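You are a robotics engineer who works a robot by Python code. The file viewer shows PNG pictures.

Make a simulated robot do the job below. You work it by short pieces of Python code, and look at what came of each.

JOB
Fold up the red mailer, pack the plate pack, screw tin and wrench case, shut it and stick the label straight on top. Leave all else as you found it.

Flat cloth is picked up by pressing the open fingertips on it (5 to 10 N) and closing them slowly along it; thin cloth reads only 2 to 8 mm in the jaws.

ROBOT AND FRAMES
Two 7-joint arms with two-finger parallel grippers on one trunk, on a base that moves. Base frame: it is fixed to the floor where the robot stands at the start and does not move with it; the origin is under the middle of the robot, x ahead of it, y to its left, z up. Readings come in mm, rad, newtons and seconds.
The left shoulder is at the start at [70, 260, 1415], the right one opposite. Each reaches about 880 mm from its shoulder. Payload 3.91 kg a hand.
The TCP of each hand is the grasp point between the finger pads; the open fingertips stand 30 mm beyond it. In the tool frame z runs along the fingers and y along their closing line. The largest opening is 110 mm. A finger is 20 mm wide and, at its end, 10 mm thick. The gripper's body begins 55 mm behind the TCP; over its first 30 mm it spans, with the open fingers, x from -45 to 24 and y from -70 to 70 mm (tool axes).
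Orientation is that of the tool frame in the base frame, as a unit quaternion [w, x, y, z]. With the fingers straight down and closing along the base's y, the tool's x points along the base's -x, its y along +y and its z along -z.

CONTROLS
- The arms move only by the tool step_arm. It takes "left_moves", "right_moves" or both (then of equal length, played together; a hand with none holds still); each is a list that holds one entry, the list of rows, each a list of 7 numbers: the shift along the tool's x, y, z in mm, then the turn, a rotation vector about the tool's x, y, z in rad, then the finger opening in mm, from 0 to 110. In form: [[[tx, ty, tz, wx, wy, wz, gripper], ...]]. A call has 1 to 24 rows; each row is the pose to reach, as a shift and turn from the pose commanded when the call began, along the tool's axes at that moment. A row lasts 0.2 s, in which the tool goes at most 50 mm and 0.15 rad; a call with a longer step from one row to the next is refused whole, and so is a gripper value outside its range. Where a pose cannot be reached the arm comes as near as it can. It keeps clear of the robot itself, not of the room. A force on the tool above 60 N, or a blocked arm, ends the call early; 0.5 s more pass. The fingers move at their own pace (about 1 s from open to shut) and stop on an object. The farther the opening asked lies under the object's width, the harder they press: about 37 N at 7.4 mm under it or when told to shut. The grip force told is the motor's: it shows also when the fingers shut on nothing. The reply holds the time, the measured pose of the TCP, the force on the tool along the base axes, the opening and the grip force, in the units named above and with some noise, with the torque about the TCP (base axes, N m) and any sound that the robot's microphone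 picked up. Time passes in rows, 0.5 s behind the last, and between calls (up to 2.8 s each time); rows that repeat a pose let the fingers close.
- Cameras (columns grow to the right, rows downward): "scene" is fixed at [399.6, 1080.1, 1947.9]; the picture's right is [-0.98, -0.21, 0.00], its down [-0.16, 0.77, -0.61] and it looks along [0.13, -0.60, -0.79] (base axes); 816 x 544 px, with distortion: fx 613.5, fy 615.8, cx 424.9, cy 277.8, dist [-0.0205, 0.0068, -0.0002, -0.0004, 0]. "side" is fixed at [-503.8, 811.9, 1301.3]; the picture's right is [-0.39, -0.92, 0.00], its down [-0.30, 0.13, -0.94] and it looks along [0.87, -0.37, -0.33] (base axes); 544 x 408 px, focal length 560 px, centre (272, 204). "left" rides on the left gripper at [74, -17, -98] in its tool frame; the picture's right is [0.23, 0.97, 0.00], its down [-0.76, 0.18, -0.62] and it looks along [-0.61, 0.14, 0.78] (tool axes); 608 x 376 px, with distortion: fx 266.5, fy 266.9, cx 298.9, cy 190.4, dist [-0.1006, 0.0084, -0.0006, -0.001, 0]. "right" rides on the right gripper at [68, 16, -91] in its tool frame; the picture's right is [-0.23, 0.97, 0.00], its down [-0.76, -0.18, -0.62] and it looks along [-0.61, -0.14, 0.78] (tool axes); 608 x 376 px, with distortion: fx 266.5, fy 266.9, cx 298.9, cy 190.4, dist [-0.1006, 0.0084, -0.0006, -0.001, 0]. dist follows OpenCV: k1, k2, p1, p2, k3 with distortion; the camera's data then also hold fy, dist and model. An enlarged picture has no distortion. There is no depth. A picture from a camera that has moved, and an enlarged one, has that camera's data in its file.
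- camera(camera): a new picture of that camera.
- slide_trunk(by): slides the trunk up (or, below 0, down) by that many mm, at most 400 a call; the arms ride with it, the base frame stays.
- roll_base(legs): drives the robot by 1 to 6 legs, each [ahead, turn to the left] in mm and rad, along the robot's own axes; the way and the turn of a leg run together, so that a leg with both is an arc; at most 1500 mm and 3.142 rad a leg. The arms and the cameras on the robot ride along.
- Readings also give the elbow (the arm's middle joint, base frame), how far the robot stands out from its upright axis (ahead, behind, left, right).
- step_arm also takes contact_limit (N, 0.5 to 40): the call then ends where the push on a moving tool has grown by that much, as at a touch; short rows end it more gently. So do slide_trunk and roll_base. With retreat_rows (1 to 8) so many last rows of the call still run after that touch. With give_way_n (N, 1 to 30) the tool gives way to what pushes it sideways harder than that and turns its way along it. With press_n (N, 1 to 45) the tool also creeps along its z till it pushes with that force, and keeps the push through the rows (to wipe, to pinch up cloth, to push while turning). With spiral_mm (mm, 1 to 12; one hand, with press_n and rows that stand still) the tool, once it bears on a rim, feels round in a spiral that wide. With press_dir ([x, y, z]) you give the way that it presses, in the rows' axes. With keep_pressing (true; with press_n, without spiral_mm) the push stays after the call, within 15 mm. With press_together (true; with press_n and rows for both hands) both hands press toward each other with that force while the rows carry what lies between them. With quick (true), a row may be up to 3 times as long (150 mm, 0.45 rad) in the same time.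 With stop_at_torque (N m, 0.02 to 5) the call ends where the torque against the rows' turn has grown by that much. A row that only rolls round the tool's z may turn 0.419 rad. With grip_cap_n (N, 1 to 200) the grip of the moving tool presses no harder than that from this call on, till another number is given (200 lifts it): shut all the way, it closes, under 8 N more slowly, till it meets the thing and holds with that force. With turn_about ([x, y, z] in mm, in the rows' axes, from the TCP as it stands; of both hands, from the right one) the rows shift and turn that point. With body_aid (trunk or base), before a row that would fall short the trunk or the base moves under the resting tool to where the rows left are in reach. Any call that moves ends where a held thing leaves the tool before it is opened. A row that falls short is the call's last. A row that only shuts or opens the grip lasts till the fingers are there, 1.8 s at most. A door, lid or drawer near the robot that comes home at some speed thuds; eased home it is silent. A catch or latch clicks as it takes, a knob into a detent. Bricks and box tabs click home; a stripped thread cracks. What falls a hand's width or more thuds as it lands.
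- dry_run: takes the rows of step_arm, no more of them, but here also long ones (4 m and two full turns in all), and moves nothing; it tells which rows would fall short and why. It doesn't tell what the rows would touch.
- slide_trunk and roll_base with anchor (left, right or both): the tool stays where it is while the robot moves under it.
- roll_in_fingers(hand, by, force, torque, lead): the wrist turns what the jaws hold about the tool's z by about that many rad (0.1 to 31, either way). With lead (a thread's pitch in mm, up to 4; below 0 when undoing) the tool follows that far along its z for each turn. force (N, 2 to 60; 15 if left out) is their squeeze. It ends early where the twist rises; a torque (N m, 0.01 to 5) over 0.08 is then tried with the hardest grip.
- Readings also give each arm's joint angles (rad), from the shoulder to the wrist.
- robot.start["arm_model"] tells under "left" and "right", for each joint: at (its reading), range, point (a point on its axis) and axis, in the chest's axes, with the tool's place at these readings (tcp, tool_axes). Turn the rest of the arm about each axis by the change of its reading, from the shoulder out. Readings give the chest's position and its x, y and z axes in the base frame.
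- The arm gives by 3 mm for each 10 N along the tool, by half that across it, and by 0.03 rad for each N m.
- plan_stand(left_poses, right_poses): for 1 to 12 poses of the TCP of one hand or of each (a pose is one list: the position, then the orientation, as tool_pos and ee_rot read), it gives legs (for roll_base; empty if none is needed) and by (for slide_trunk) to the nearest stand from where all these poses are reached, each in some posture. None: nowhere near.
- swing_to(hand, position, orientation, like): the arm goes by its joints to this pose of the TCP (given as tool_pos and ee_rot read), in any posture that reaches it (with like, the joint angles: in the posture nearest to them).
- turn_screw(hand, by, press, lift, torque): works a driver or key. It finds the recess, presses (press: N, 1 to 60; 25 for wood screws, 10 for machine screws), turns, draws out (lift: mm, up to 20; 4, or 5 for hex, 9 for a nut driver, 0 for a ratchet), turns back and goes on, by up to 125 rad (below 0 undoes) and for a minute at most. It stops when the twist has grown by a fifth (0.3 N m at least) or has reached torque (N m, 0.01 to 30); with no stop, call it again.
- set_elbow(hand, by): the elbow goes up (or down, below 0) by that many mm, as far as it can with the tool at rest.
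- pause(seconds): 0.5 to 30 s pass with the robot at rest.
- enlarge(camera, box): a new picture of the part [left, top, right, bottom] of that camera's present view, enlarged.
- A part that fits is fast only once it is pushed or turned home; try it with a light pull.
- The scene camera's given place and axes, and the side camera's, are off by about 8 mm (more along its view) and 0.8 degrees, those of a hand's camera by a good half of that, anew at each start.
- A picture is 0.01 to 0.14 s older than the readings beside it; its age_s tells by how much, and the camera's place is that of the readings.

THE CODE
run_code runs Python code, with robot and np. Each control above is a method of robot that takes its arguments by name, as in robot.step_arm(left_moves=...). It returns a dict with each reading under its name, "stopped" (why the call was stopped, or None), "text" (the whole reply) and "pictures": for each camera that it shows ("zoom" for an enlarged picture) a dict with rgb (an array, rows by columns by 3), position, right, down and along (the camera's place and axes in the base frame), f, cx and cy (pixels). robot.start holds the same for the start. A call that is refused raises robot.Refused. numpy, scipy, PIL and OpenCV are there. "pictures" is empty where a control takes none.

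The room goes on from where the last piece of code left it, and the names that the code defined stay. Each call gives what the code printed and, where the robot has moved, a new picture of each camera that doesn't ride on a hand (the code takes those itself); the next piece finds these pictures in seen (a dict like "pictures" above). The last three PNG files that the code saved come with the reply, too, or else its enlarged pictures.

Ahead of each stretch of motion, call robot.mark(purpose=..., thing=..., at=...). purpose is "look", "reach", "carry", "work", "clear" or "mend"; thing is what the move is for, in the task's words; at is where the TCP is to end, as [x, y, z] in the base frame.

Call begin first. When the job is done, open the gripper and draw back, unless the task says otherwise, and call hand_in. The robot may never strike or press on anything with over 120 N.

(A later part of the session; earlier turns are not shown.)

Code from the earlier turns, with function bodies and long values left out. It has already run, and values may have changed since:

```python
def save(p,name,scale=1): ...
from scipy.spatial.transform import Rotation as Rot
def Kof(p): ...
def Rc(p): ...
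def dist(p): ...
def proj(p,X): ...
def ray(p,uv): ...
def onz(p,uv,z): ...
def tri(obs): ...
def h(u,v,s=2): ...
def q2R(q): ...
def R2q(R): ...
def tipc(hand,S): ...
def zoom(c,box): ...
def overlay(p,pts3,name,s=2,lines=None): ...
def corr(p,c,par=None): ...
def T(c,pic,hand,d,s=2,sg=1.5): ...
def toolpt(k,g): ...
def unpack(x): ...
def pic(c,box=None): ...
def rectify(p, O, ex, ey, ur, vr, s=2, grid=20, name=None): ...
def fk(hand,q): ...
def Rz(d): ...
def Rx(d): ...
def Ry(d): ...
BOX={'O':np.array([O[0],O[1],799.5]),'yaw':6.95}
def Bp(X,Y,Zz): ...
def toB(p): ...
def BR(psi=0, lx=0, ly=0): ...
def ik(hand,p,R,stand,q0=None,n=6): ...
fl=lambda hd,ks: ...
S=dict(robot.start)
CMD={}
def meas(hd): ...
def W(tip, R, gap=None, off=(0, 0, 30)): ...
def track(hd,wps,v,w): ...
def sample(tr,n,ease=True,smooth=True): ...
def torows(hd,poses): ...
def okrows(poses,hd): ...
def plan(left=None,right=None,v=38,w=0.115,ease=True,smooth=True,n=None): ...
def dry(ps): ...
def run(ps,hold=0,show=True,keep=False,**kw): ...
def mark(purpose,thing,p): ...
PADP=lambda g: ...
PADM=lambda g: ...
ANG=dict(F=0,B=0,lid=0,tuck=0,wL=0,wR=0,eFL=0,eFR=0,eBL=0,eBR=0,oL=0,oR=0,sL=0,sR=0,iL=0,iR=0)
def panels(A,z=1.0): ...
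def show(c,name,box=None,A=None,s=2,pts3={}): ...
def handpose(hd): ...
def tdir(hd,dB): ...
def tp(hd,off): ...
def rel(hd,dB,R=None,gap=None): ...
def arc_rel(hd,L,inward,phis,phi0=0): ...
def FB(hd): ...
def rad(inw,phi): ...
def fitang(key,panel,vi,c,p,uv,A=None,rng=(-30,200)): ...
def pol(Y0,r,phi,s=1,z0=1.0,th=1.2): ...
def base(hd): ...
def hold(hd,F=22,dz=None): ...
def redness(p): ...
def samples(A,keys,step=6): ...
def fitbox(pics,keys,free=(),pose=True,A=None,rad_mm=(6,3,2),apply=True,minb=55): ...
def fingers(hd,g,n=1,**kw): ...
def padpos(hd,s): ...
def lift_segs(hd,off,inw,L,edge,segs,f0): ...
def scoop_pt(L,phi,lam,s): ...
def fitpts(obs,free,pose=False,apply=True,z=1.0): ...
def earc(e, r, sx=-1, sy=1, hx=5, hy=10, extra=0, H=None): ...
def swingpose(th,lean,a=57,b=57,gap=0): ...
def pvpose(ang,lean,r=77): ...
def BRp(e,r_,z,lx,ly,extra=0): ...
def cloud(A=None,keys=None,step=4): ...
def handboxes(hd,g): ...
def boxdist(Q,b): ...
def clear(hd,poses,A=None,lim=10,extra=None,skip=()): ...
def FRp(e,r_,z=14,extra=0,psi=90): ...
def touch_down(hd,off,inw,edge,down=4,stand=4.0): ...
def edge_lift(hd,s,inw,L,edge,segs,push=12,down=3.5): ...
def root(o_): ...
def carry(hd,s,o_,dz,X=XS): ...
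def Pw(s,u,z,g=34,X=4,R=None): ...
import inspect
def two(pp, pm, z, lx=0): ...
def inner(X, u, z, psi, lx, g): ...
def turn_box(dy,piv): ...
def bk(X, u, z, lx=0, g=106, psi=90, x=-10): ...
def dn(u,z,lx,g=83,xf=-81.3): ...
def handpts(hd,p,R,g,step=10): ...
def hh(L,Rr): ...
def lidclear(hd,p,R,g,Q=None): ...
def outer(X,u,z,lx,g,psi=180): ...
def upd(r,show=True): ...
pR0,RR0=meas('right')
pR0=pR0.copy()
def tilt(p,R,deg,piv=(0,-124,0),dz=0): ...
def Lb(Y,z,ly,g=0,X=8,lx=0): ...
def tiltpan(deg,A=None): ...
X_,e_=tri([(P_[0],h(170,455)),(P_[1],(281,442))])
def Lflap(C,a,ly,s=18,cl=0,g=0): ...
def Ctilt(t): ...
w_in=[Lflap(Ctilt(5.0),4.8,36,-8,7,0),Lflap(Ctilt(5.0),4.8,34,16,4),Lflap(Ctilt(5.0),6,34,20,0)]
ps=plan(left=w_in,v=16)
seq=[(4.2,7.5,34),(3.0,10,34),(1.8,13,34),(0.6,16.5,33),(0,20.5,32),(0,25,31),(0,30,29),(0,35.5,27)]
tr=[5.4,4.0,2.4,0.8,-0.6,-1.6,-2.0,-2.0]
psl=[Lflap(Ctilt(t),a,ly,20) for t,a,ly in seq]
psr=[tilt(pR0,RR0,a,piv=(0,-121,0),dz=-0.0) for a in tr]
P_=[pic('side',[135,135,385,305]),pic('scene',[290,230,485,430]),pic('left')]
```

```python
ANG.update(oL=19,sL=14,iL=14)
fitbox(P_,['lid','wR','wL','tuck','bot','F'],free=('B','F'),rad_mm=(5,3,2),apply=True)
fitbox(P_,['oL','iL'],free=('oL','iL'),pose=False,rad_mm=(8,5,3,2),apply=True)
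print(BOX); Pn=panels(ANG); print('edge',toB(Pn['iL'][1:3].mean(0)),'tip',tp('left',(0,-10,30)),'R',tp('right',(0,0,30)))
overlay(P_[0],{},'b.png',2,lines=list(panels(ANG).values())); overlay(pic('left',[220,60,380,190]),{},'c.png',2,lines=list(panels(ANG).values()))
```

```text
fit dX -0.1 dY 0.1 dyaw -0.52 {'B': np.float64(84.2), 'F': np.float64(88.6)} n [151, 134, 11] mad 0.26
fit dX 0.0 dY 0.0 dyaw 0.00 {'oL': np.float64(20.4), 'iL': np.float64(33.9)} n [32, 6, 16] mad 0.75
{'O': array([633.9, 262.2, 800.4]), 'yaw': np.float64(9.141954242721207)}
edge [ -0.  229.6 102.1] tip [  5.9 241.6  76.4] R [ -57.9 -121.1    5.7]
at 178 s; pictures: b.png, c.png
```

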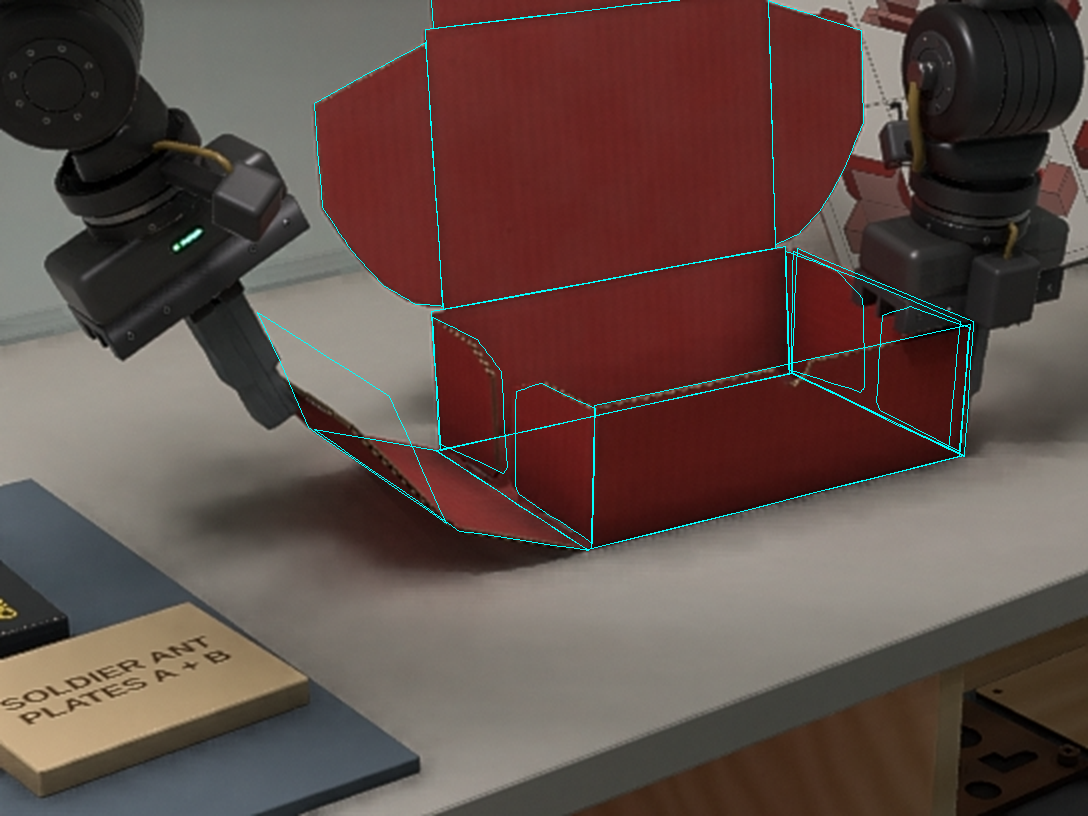

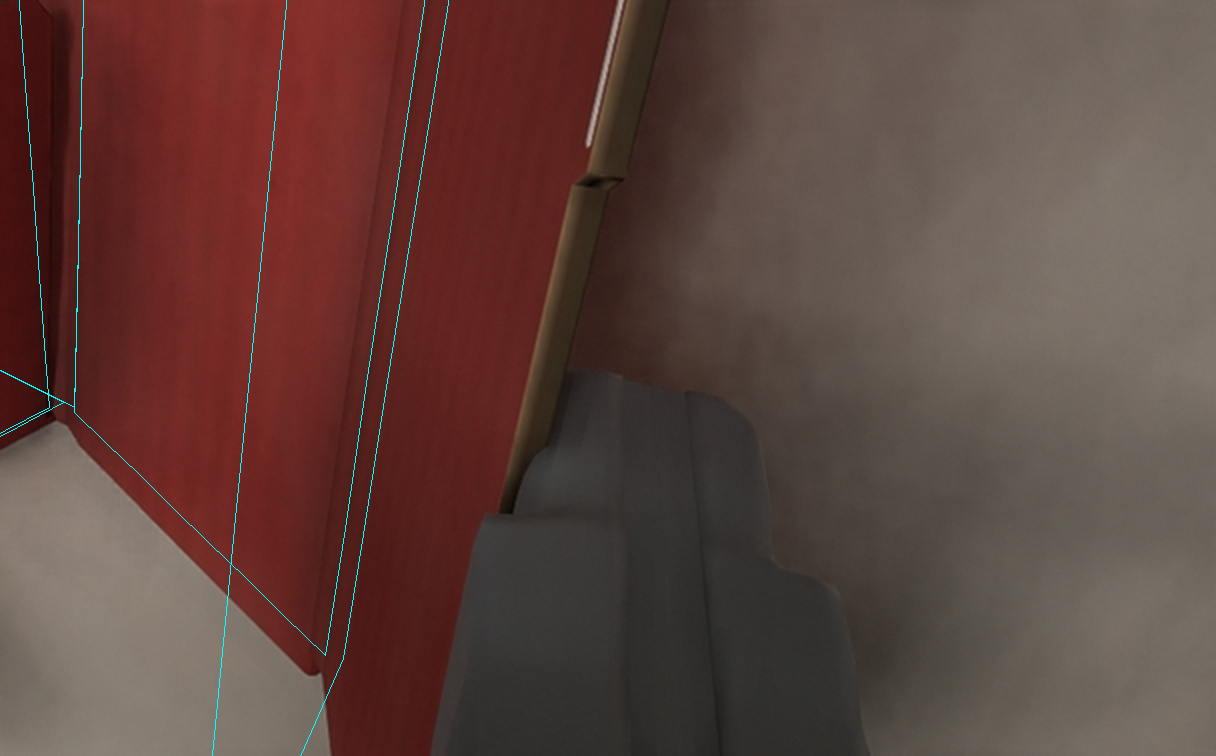

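```python
def Lpol(a,r,ly,g=0): return Lb(123+r*np.cos(np.radians(a)),1+r*np.sin(np.radians(a)),ly,g)
rows=[Lpol(35,135,27),Lpol(40,131,27),Lpol(47,130,27),Lpol(56,130,26),Lpol(66,130,24),Lpol(76,130,21),Lpol(86,130.5,17),Lpol(94,131.5,13,8),
      Lb(98,130,10,18),Lb(86,125,7,28),Lb(76,117,4,38),Lb(69,108,2,48),Lb(65,101,0,56)]
print(okrows(rows,'left')); dry({'left':rows})
clear('left',rows,A=dict(ANG,oL=0,sL=0,iL=0),lim=12,skip=(('fing','iL'),('fing','oL')))
mark('work','red mailer',rows[-1][0])
r=run({'left':rows},keep=True,hold=1)
P_=[pic('side',[195,135,385,275]),pic('scene',[290,230,485,430]),pic('left'),pic('right')]
ANG.update(oL=90,sL=35,iL=35)
overlay(P_[0],{},'b.png',2,lines=list(panels(ANG).values())); overlay(P_[2],{},'c.png',2,lines=list(panels(ANG).values()))
```

```text
True
dry(13 rows): every row is in reach
left near: nothing
t 181.4 stopped: None
  left B tcp [  9.2  98.2 132.9] tip [  9.2  98.1 102.9] F [ 0.8 -0.3  2.1] gap 56.1 0.3 q [1.4, 0.27, -1.75, 1.36, -1.32, -0.11, 2.67]
  right B tcp [ -61.4 -119.1   37.5] tip [ -56.9 -119.6    7.8] F [ 0.7 -0.7  1.4] gap 8.6 37.3 q [1.4, 0.07, -2.2, 1.52, -0.92, -0.3, -0.13]
  >> left joints allow a turn about the tool's z of: [5.934, -0.349] | stops so far: 2, the hardest at 85 N
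at 181 s; pictures: scene, side, b.png, c.png
```

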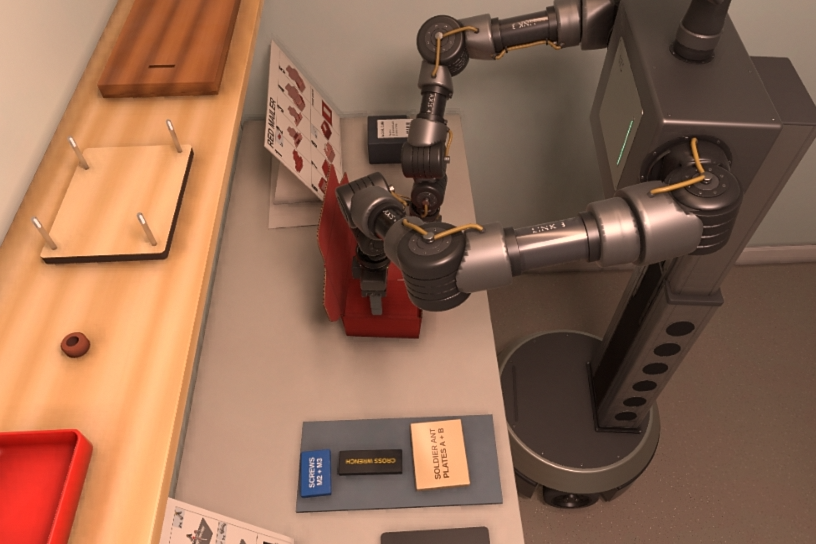

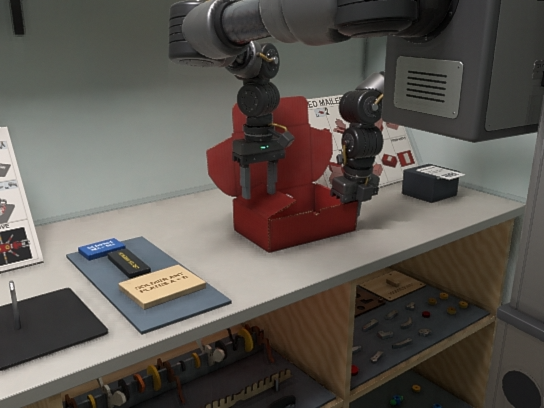

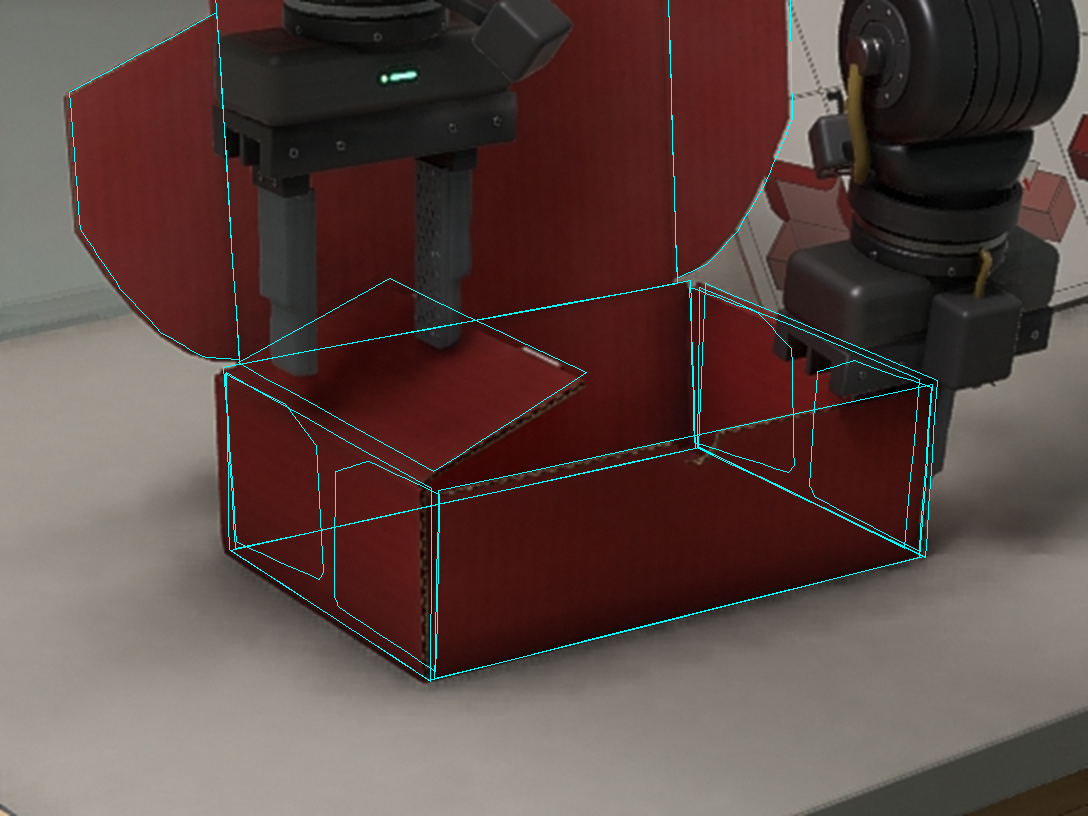

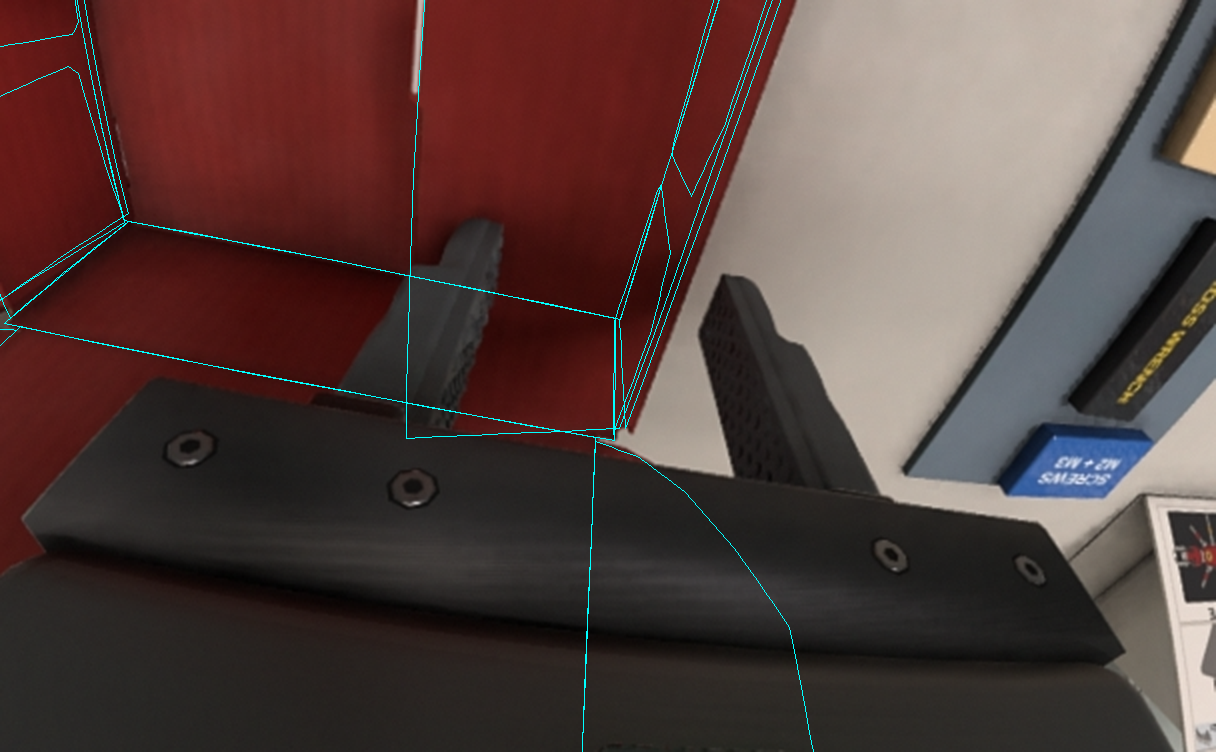

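```python
fitbox(P_,['lid','wR','wL','tuck','bot','F','oL'],free=('B','F','oL'),rad_mm=(5,3,2),apply=True)
print(BOX,tp('left',(0,-28,30)),tp('left',(0,28,30)),tp('right',(0,0,30)),np.degrees(Rot.from_matrix(BR(180,-8.5).T@meas('right')[1]).as_rotvec()),S['right_ft_torque'])
sd=pic('side'); u,v=proj(sd,Bp(-78,118,80))[0]
p=pic('side',[int(u-16),int(v-14),int(u+20),int(v+13)]); save(p,'a.png',2)
p=pic('left',[270,180,350,230]); save(p,'b.png',1.5)
```

```text
fit dX 0.4 dY 2.5 dyaw 0.14 {'B': np.float64(84.4), 'F': np.float64(88.5), 'oL': np.float64(89.6)} n [73, 69, 24, 11] mad 0.44
{'O': array([633.9, 264.7, 800.4]), 'yaw': np.float64(9.284003354702826)} [  9.1  67.6 103. ] [  9.1 123.6 102.8] [ -57.6 -121.9    7.8] [-1.   0.  -0.2] [0.48, 0.25, -0.1]
at 181 s; pictures: a.png, b.png
```

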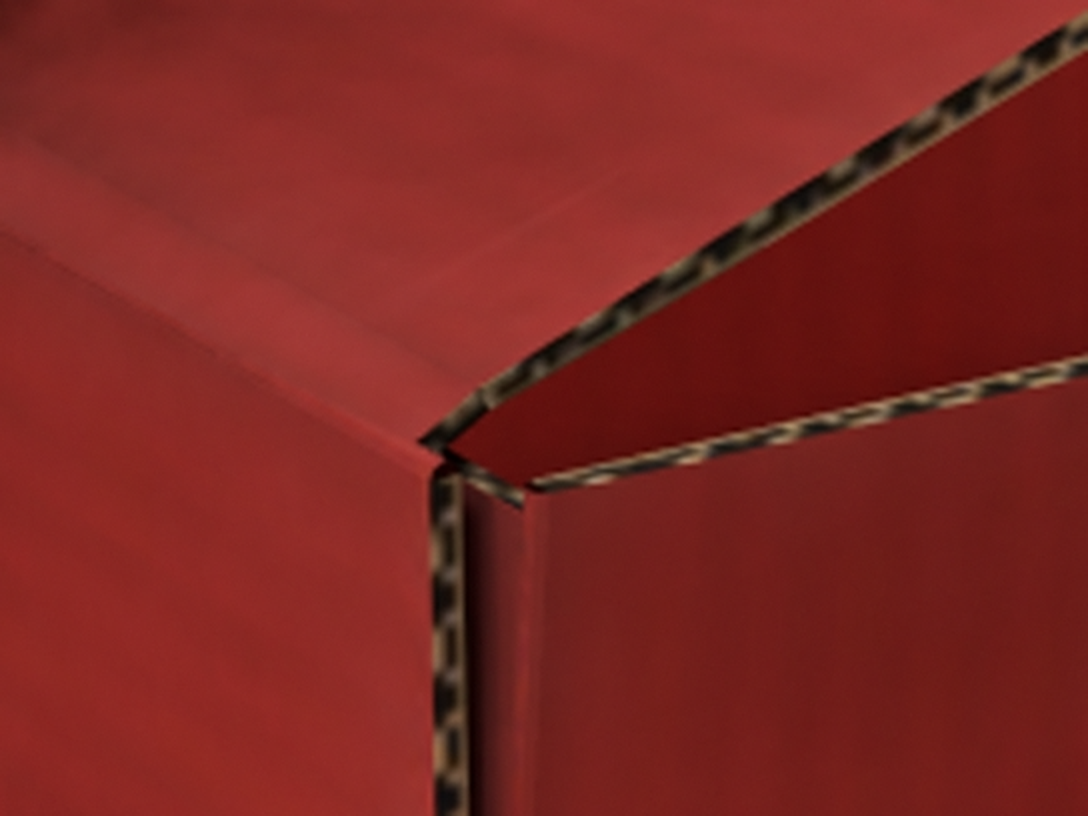

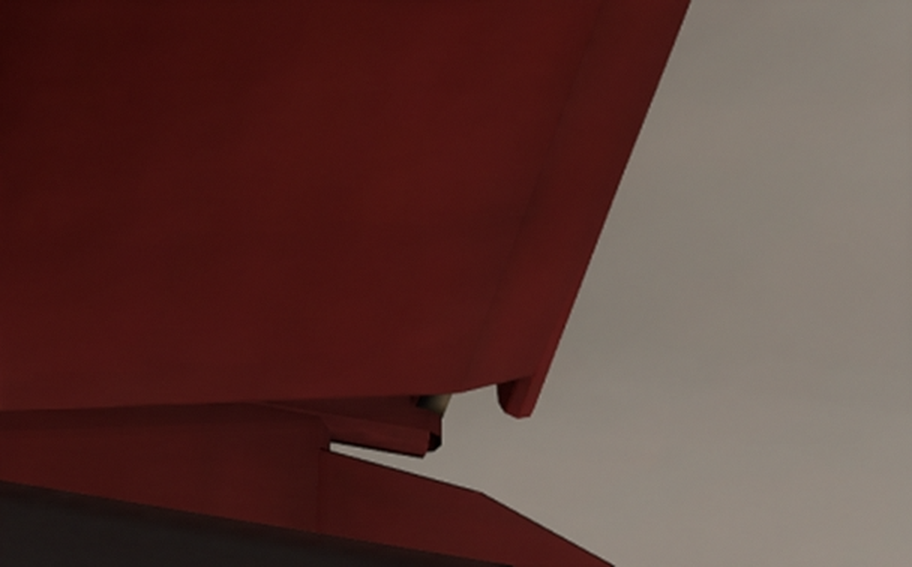

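```python
def Lout(Y,z,lx,g,X=9): return W((X,Y,z),BR(0,lx),g,(0,g/2,30))
seq=[(125.3,98,0,56),(126.5,90,0,56),(126.5,79,-2,56),(126.3,66,-4.5,56),(126,53,-7,56),(125.5,41,-10,50),(125.2,32,-12.5,43),(125,26,-15,36),(124.8,21.5,-17,29),(124.8,18.5,-19,23),(124.8,16.5,-20.5,17),(124.8,15.5,-21.5,12),(124.8,15,-22,8)]
rows=[Lout(*s_) for s_ in seq]; rows.append((rows[-1][0],rows[-1][1],4.5))
pc,Rc=base('right'); tipc=pc+30*Rc[:,2]
def rrow(f):
    Q=Rz(BOX['yaw'])@Rx(2.0*f)@Rz(BOX['yaw']).T; return (tipc+Q@(pc-tipc)+np.array([0,0,-4*f]),Q@Rc,0)
rr=[rrow(min(1,(i+1)/3)) for i in range(len(rows))]
ps={'left':rows,'right':rr}; print(okrows(rows,'left')); dry(ps)
clear('left',rows,A=dict(ANG,oL=90,sL=90,iL=90),lim=8,skip=(('fing','iL'),))
mark('work','red mailer',rows[-1][0])
r=run(ps,keep=True,hold=1,contact_limit=25)
P_=[pic('side',[195,135,385,275]),pic('scene',[290,230,485,430]),pic('left'),pic('right')]
save(P_[0],'a.png',2); save(P_[2],'b.png',2); save(P_[3],'c.png',2)
```

```text
True
dry(14 rows): every row is in reach
left near: fing-oL 0@13, fing-eFL 1@13, fing-eBL 1@13, body-oL 5@12, body-iL 5@12
t 183.8 stopped: stopped in row 5 (left hand): the force on the tool changed by as much as was asked; the commanded pose now lies on the row's line, as far along as the tool got
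  left B tcp [ 10.1  95.6 111.6] tip [12.3 95.9 81.7] F [0.9 0.3 4.3] gap 56.1 0.7 q [1.38, 0.27, -1.78, 1.38, -1.25, -0.21, 2.7]
  right B tcp [ -59.5 -122.8   35.3] tip [ -55.  -122.7    5.6] F [ 0.4 -1.6  1.5] gap 8.6 37.1 q [1.39, 0.09, -2.2, 1.52, -0.9, -0.3, -0.15]
  >> left joints allow a turn about the tool's z of: [5.934, -0.349] | right joints allow a turn about the tool's z of: [3.491, -2.967] | stops so far: 2, the hardest at 85 N | stopped in row 5 (left hand): the force on the tool changed by as much as was asked; the commanded pose now lies on the row's line, as far along as the tool got
Traceback (most recent call last):
  File "code109", line 13, in <module>
    P_=[pic('side',[195,135,385,275]),pic('scene',[290,230,485,430]),pic('left'),pic('right')]
        ~~~^^^^^^^^^^^^^^^^^^^^^^^^^^
  File "code8", line 3, in pic
    return corr(p,c)
  File "code7", line 5, in corr
    R=Rc(p); q=dict(p)
TypeError: 'numpy.ndarray' object is not callable
at 184 s; pictures: scene, side, 401_zoom.png
```

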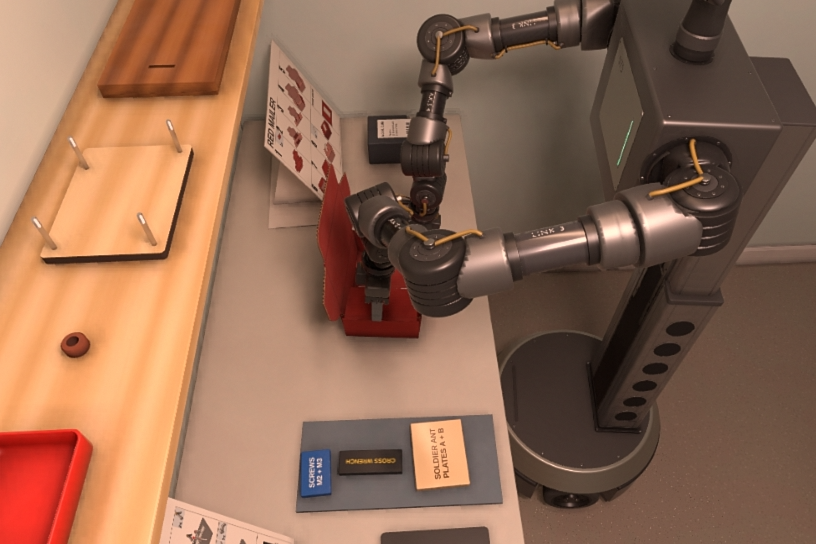

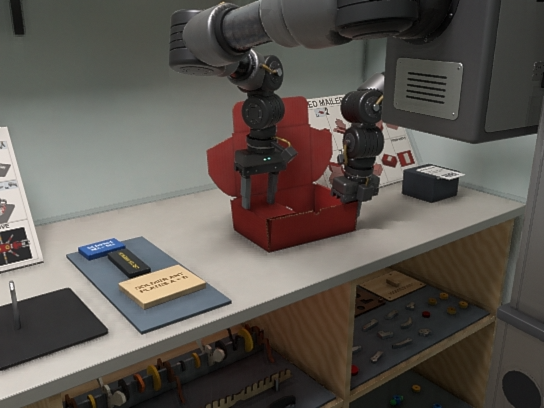

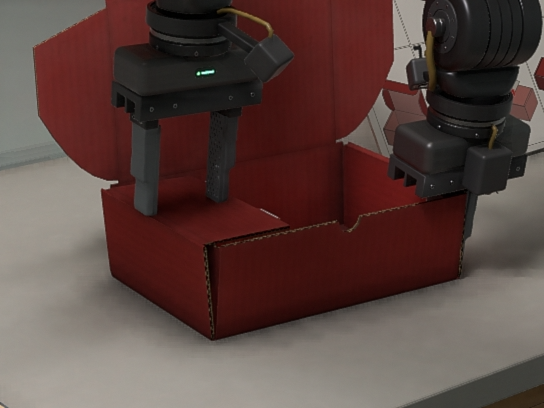

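```python
import linecache,re
for k in list(linecache.cache):
    if k.startswith('code'):
        for l in linecache.getlines(k):
            if re.match(r'\s*(def Rc\(|Rc\s*=\s*lambda)',l): print(k,l); exec(l.strip())
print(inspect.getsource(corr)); print(Rc)
P_=[pic('side',[195,135,385,275]),pic('scene',[290,230,485,430]),pic('left'),pic('right')]
ANG.update(oL=86,sL=85,iL=10)
fitbox(P_,['lid','wR','wL','tuck','bot','F','oL'],free=('B','F','oL'),rad_mm=(5,3,2),apply=True)
print(BOX,tp('left',(0,-28,30)),tp('left',(0,28,30)))
sd=pic('side'); u,v=proj(sd,Bp(-30,110,80))[0]
p=pic('side',[int(u-30),int(v-22),int(u+34),int(v+26)]); save(p,'a.png',2)
overlay(P_[2],{},'b.png',2,lines=list(panels(ANG).values()))
```

```text
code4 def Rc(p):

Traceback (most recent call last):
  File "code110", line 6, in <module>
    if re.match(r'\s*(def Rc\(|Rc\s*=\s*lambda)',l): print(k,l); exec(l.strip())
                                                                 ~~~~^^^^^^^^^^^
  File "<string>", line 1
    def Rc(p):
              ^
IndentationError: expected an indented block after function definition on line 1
at 184 s; pictures: none, as the robot has not moved
```

```python
ls=linecache.getlines('code4'); i=[j for j,l in enumerate(ls) if l.startswith('def Rc(')][0]; j=i+1
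while j<len(ls) and ls[j].startswith(' '): j+=1
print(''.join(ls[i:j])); exec(''.join(ls[i:j]))
P_=[pic('side',[195,135,385,275]),pic('scene',[290,230,485,430]),pic('left'),pic('right')]
ANG.update(oL=86,sL=85,iL=10)
fitbox(P_,['lid','wR','wL','tuck','bot','F','oL'],free=('B','F','oL'),rad_mm=(5,3,2),apply=True)
print(BOX,tp('left',(0,-28,30)),tp('left',(0,28,30)))
sd=pic('side'); u,v=proj(sd,Bp(-30,110,80))[0]
p=pic('side',[int(u-30),int(v-22),int(u+34),int(v+26)]); save(p,'a.png',2)
overlay(P_[2],{},'b.png',2,lines=list(panels(ANG).values()))
```

```text
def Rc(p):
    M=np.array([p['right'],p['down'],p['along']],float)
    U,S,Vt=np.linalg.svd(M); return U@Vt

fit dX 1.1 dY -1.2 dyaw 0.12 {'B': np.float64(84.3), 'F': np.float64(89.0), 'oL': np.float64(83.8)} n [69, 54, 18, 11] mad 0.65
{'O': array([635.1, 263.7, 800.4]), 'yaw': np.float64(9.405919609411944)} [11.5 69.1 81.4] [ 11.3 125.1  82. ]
at 184 s; pictures: a.png, b.png
```

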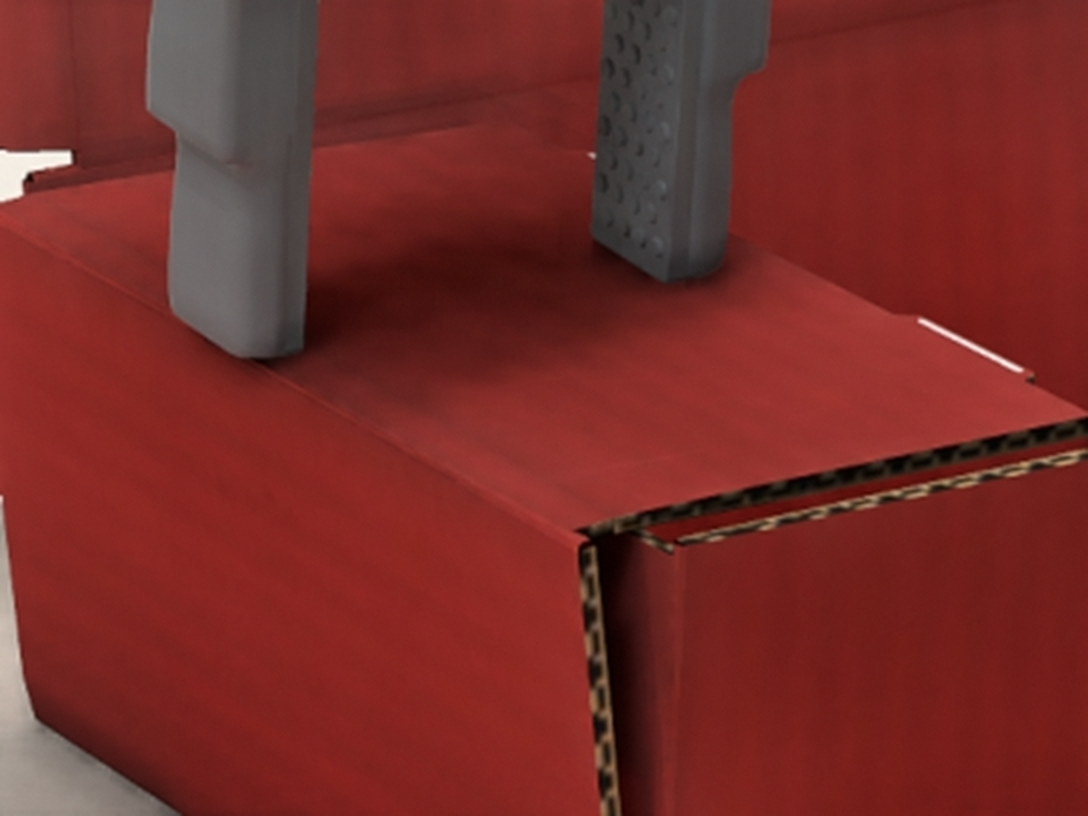

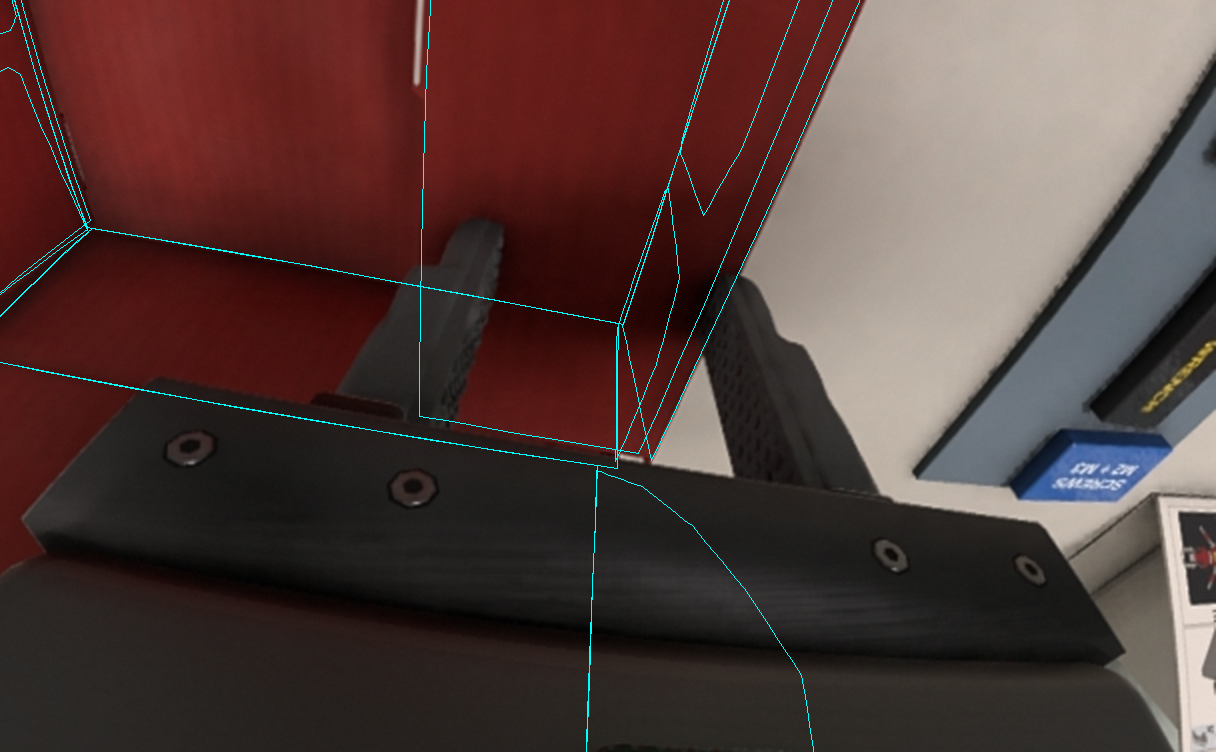

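```python
CMD.clear()
def Lin(Yi,z,lx,g,X=11): return W((X,Yi,z),BR(0,lx),g,(0,-g/2,30))
rows=[Lin(67.5,85,-3,59),Lin(62,86,-3,66),Lin(56.5,85.5,-3,73),Lin(56,83,-3,73),Lin(56,76,-4,73),Lin(57,67,-5.5,73)]
bet=np.linspace(0,90,400); rad_=np.interp(bet,[0,30,60,90],[61.5,62.5,65,66.5])
Yi=117.3-rad_*np.cos(np.radians(bet))-np.sin(np.radians(bet)); Zi=79.5-rad_*np.sin(np.radians(bet))+np.cos(np.radians(bet))
Yo=np.interp(bet,[10,40,70,88],[129.5,127.5,126.3,124.6]); G=Yo-Yi
for g in np.r_[69.5,66,62.5,58.5,54.5,50,45.5,41,36.5,32,27.5,23,19,15,11.5,8.3]:
    b=np.interp(-g,-G[40:],bet[40:]); rows.append(Lin(np.interp(b,bet,Yi),np.interp(b,bet,Zi)+2*b/90,np.interp(b,[10,85],[-5.5,-20]),g))
rows.append((rows[-1][0],rows[-1][1],5))
print(len(rows),okrows(rows,'left'),[np.round(toB(p[0]+p[1]@np.array([0,-p[2]/2,30]))[1:]).tolist() for p in rows])
mark('work','red mailer',rows[-1][0])
r=run({'left':rows},keep=True,hold=1,contact_limit=25)
P_=[pic('side',[195,135,385,275]),pic('scene',[290,230,485,430]),pic('left'),pic('right')]
save(P_[0],'a.png',2); save(P_[2],'b.png',2); save(P_[3],'c.png',2)
```

```text
23 True [[67.0, 85.0], [62.0, 86.0], [57.0, 86.0], [56.0, 83.0], [56.0, 76.0], [57.0, 67.0], [59.0, 58.0], [62.0, 51.0], [65.0, 45.0], [69.0, 39.0], [73.0, 35.0], [77.0, 30.0], [81.0, 27.0], [86.0, 24.0], [90.0, 22.0], [94.0, 20.0], [98.0, 18.0], [103.0, 17.0], [106.0, 16.0], [110.0, 16.0], [113.0, 15.0], [116.0, 15.0], [118.0, 15.0]]
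t 189.3 stopped: None
  left B tcp [ -0.4 117.8  43.6] tip [ 10.  117.6  15.4] F [ 0.1 -2.7 11. ] gap 8.9 20.3 q [1.23, 0.38, -1.88, 1.54, -0.95, -0.61, 2.65]
  right B tcp [ -62.3 -120.3   35.1] tip [ -57.9 -120.4    5.4] F [ 0.9 -1.5  2.2] gap 8.6 36.7 q [1.39, 0.08, -2.2, 1.52, -0.91, -0.29, -0.14]
  >> left joints allow a turn about the tool's z of: [5.934, -3.665] | stops so far: 2, the hardest at 85 N
at 189 s; pictures: scene, side, a.png, b.png, c.png
```

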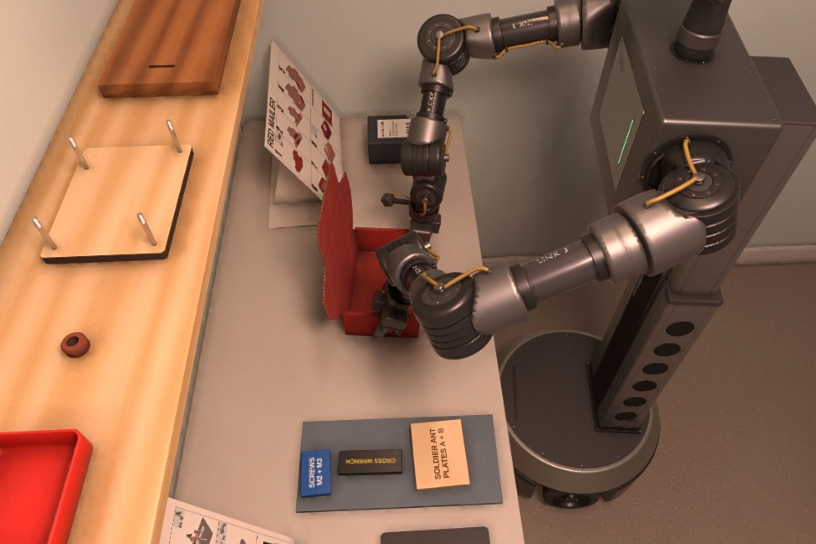

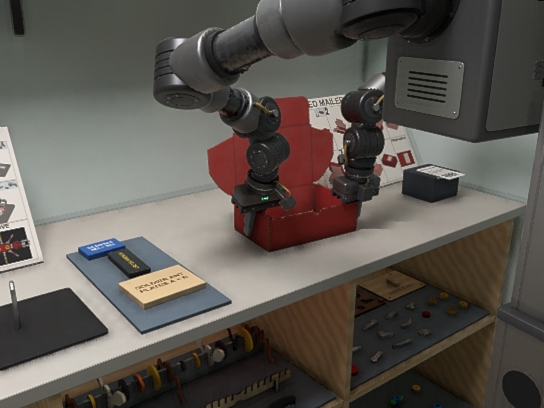

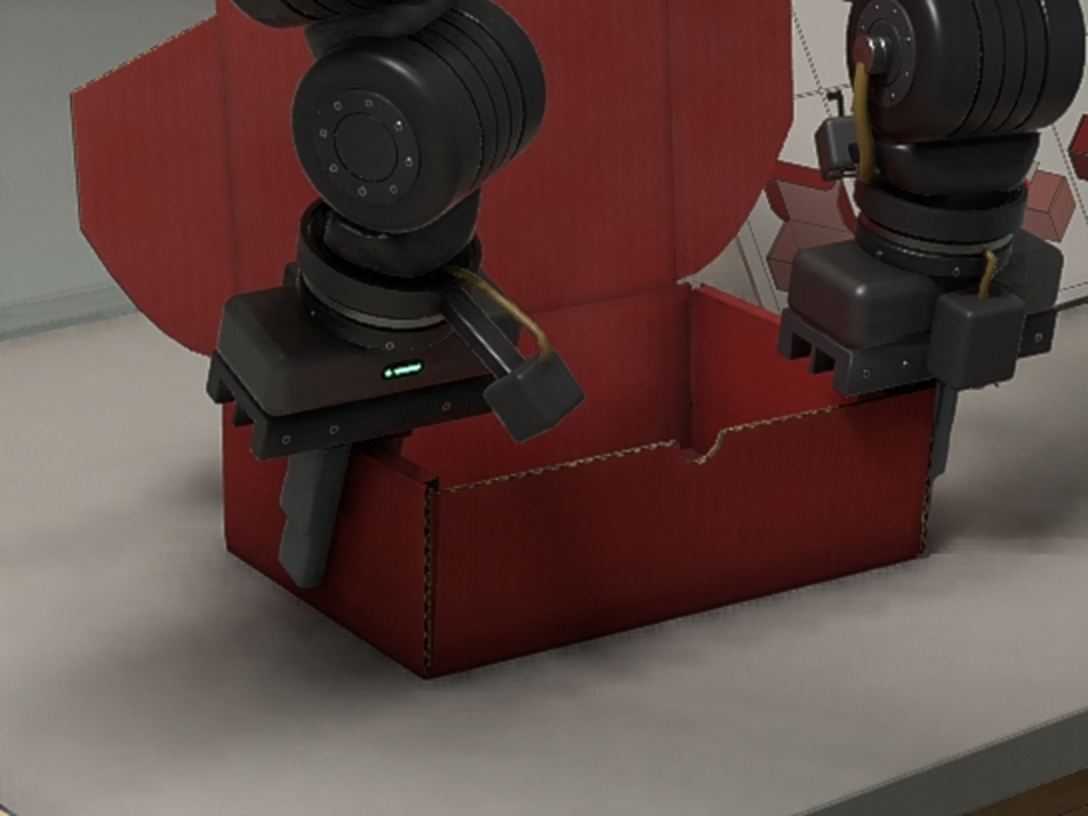

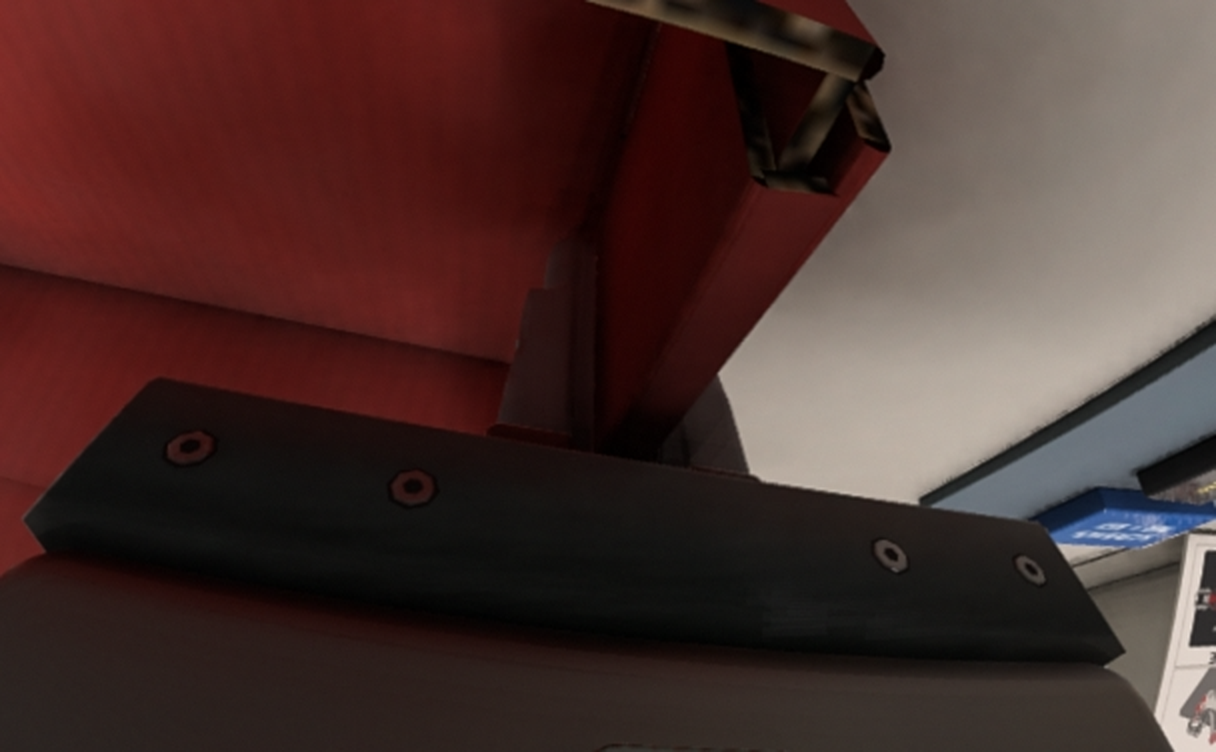

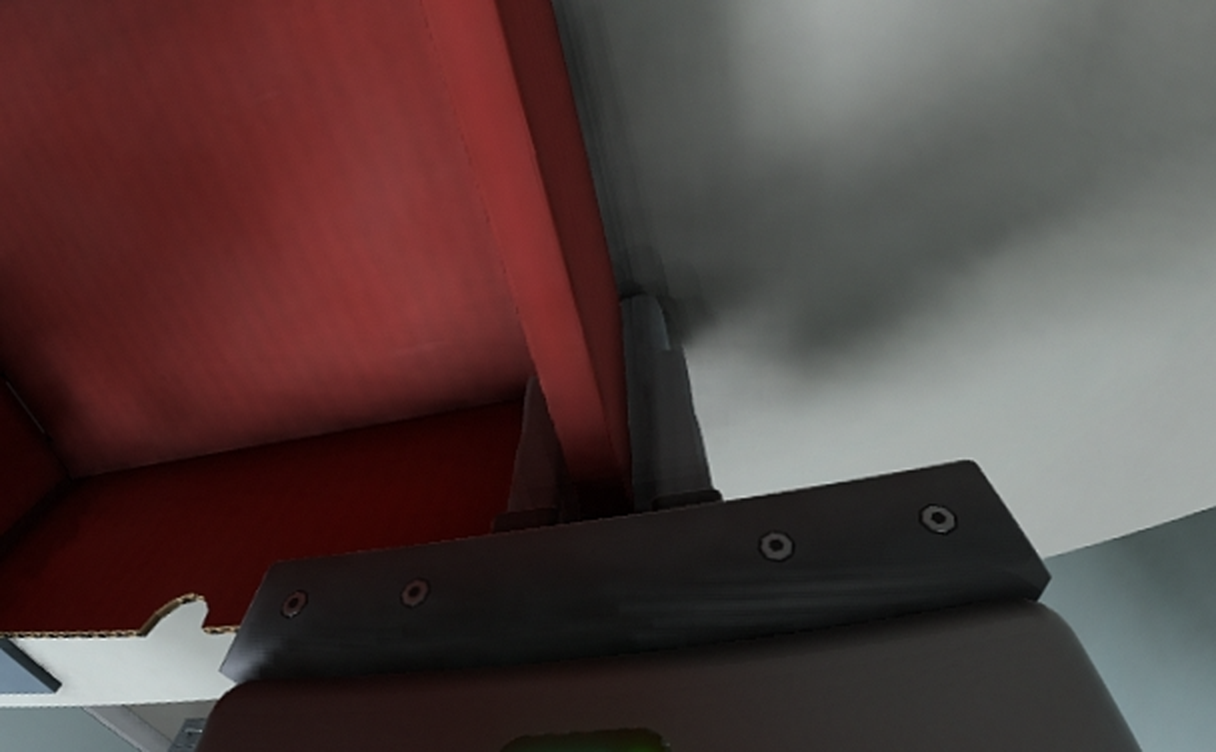

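```python
save(pic('left',[270,0,370,110]),'a.png',2); save(pic('right',[0,160,80,250]),'b.png',2)
print(np.degrees(Rot.from_matrix(BR(0,-20).T@meas('left')[1]).as_rotvec()),S['left_ft_torque'])
```

```text
[ 0.4 -0.2  0.2] [0.29, 0.13, -0.01]
at 189 s; pictures: a.png, b.png
```

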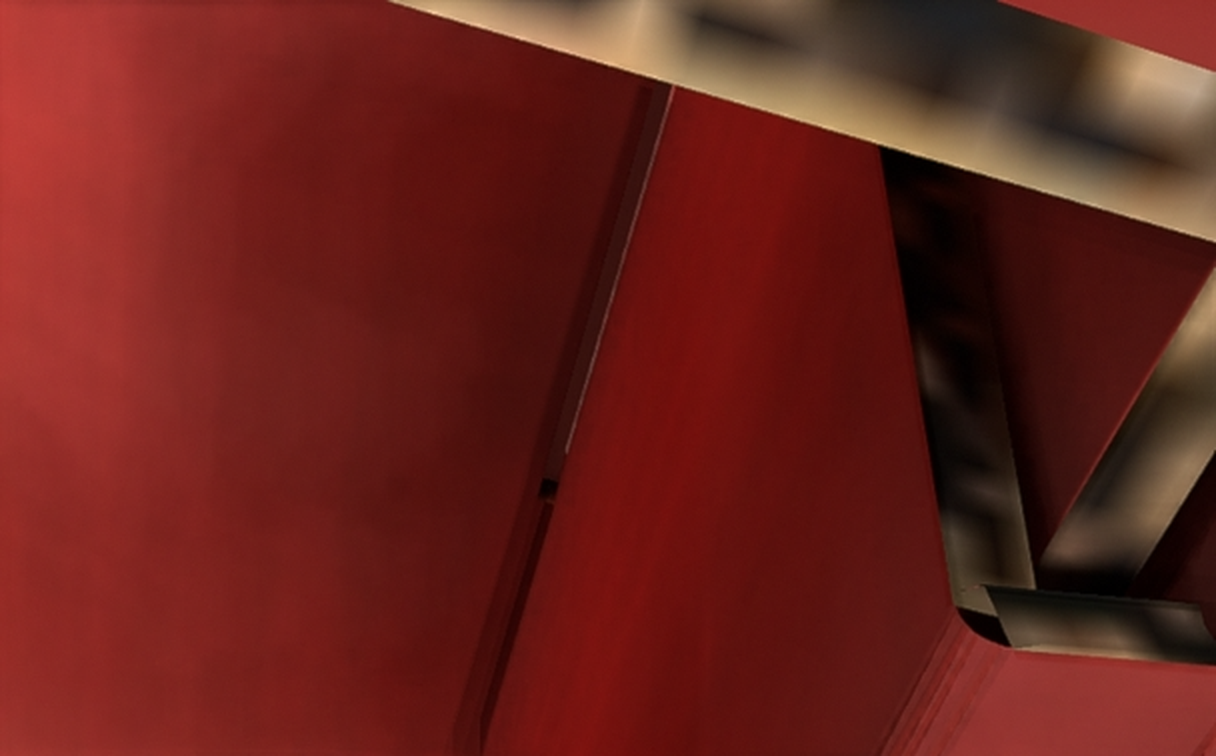

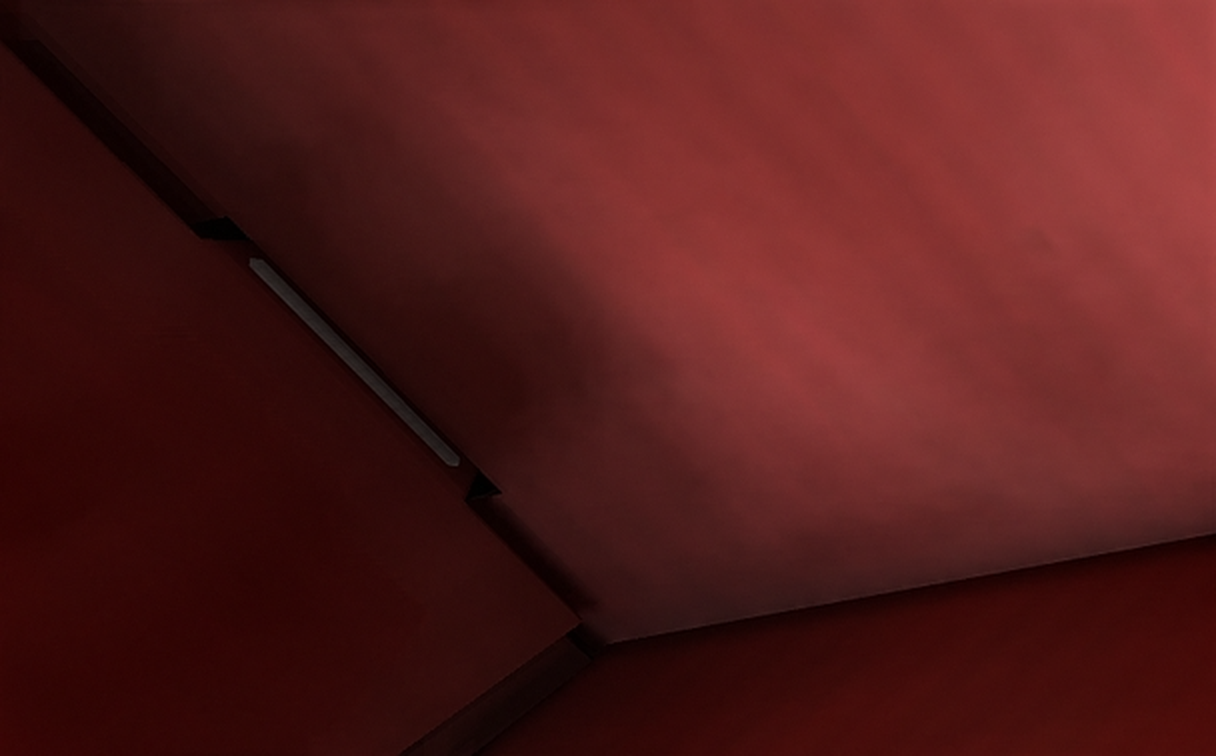

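```python
ps=plan(left=[rel('left',(0,0,-3))],v=3,ease=False)
mark('work','red mailer',ps['left'][-1][0])
r=run(ps,hold=5,press_n=42,press_dir=tdir('left',(0,0,-1)))
save(pic('left',[270,0,370,110]),'a.png',1.5); save(pic('right',[0,160,80,250]),'b.png',1.5)
```

```text
t 190.8 stopped: None
  left B tcp [ -0.2 118.7  36.4] tip [ 10.1 118.4   8.2] F [-1.   3.5 37.6] gap 9.0 21.9 q [1.21, 0.37, -1.87, 1.51, -0.92, -0.61, 2.61]
  right B tcp [ -62.9 -121.9   34.5] tip [ -58.5 -121.9    4.8] F [ 3.8 -2.2  0.4] gap 8.6 36.7 q [1.39, 0.08, -2.2, 1.51, -0.9, -0.29, -0.14]
  >> left joints allow a turn about the tool's z of: [5.934, -3.491] | heard: click, click | stops so far: 2, the hardest at 85 N
at 191 s; pictures: scene, side, a.png, b.png
```

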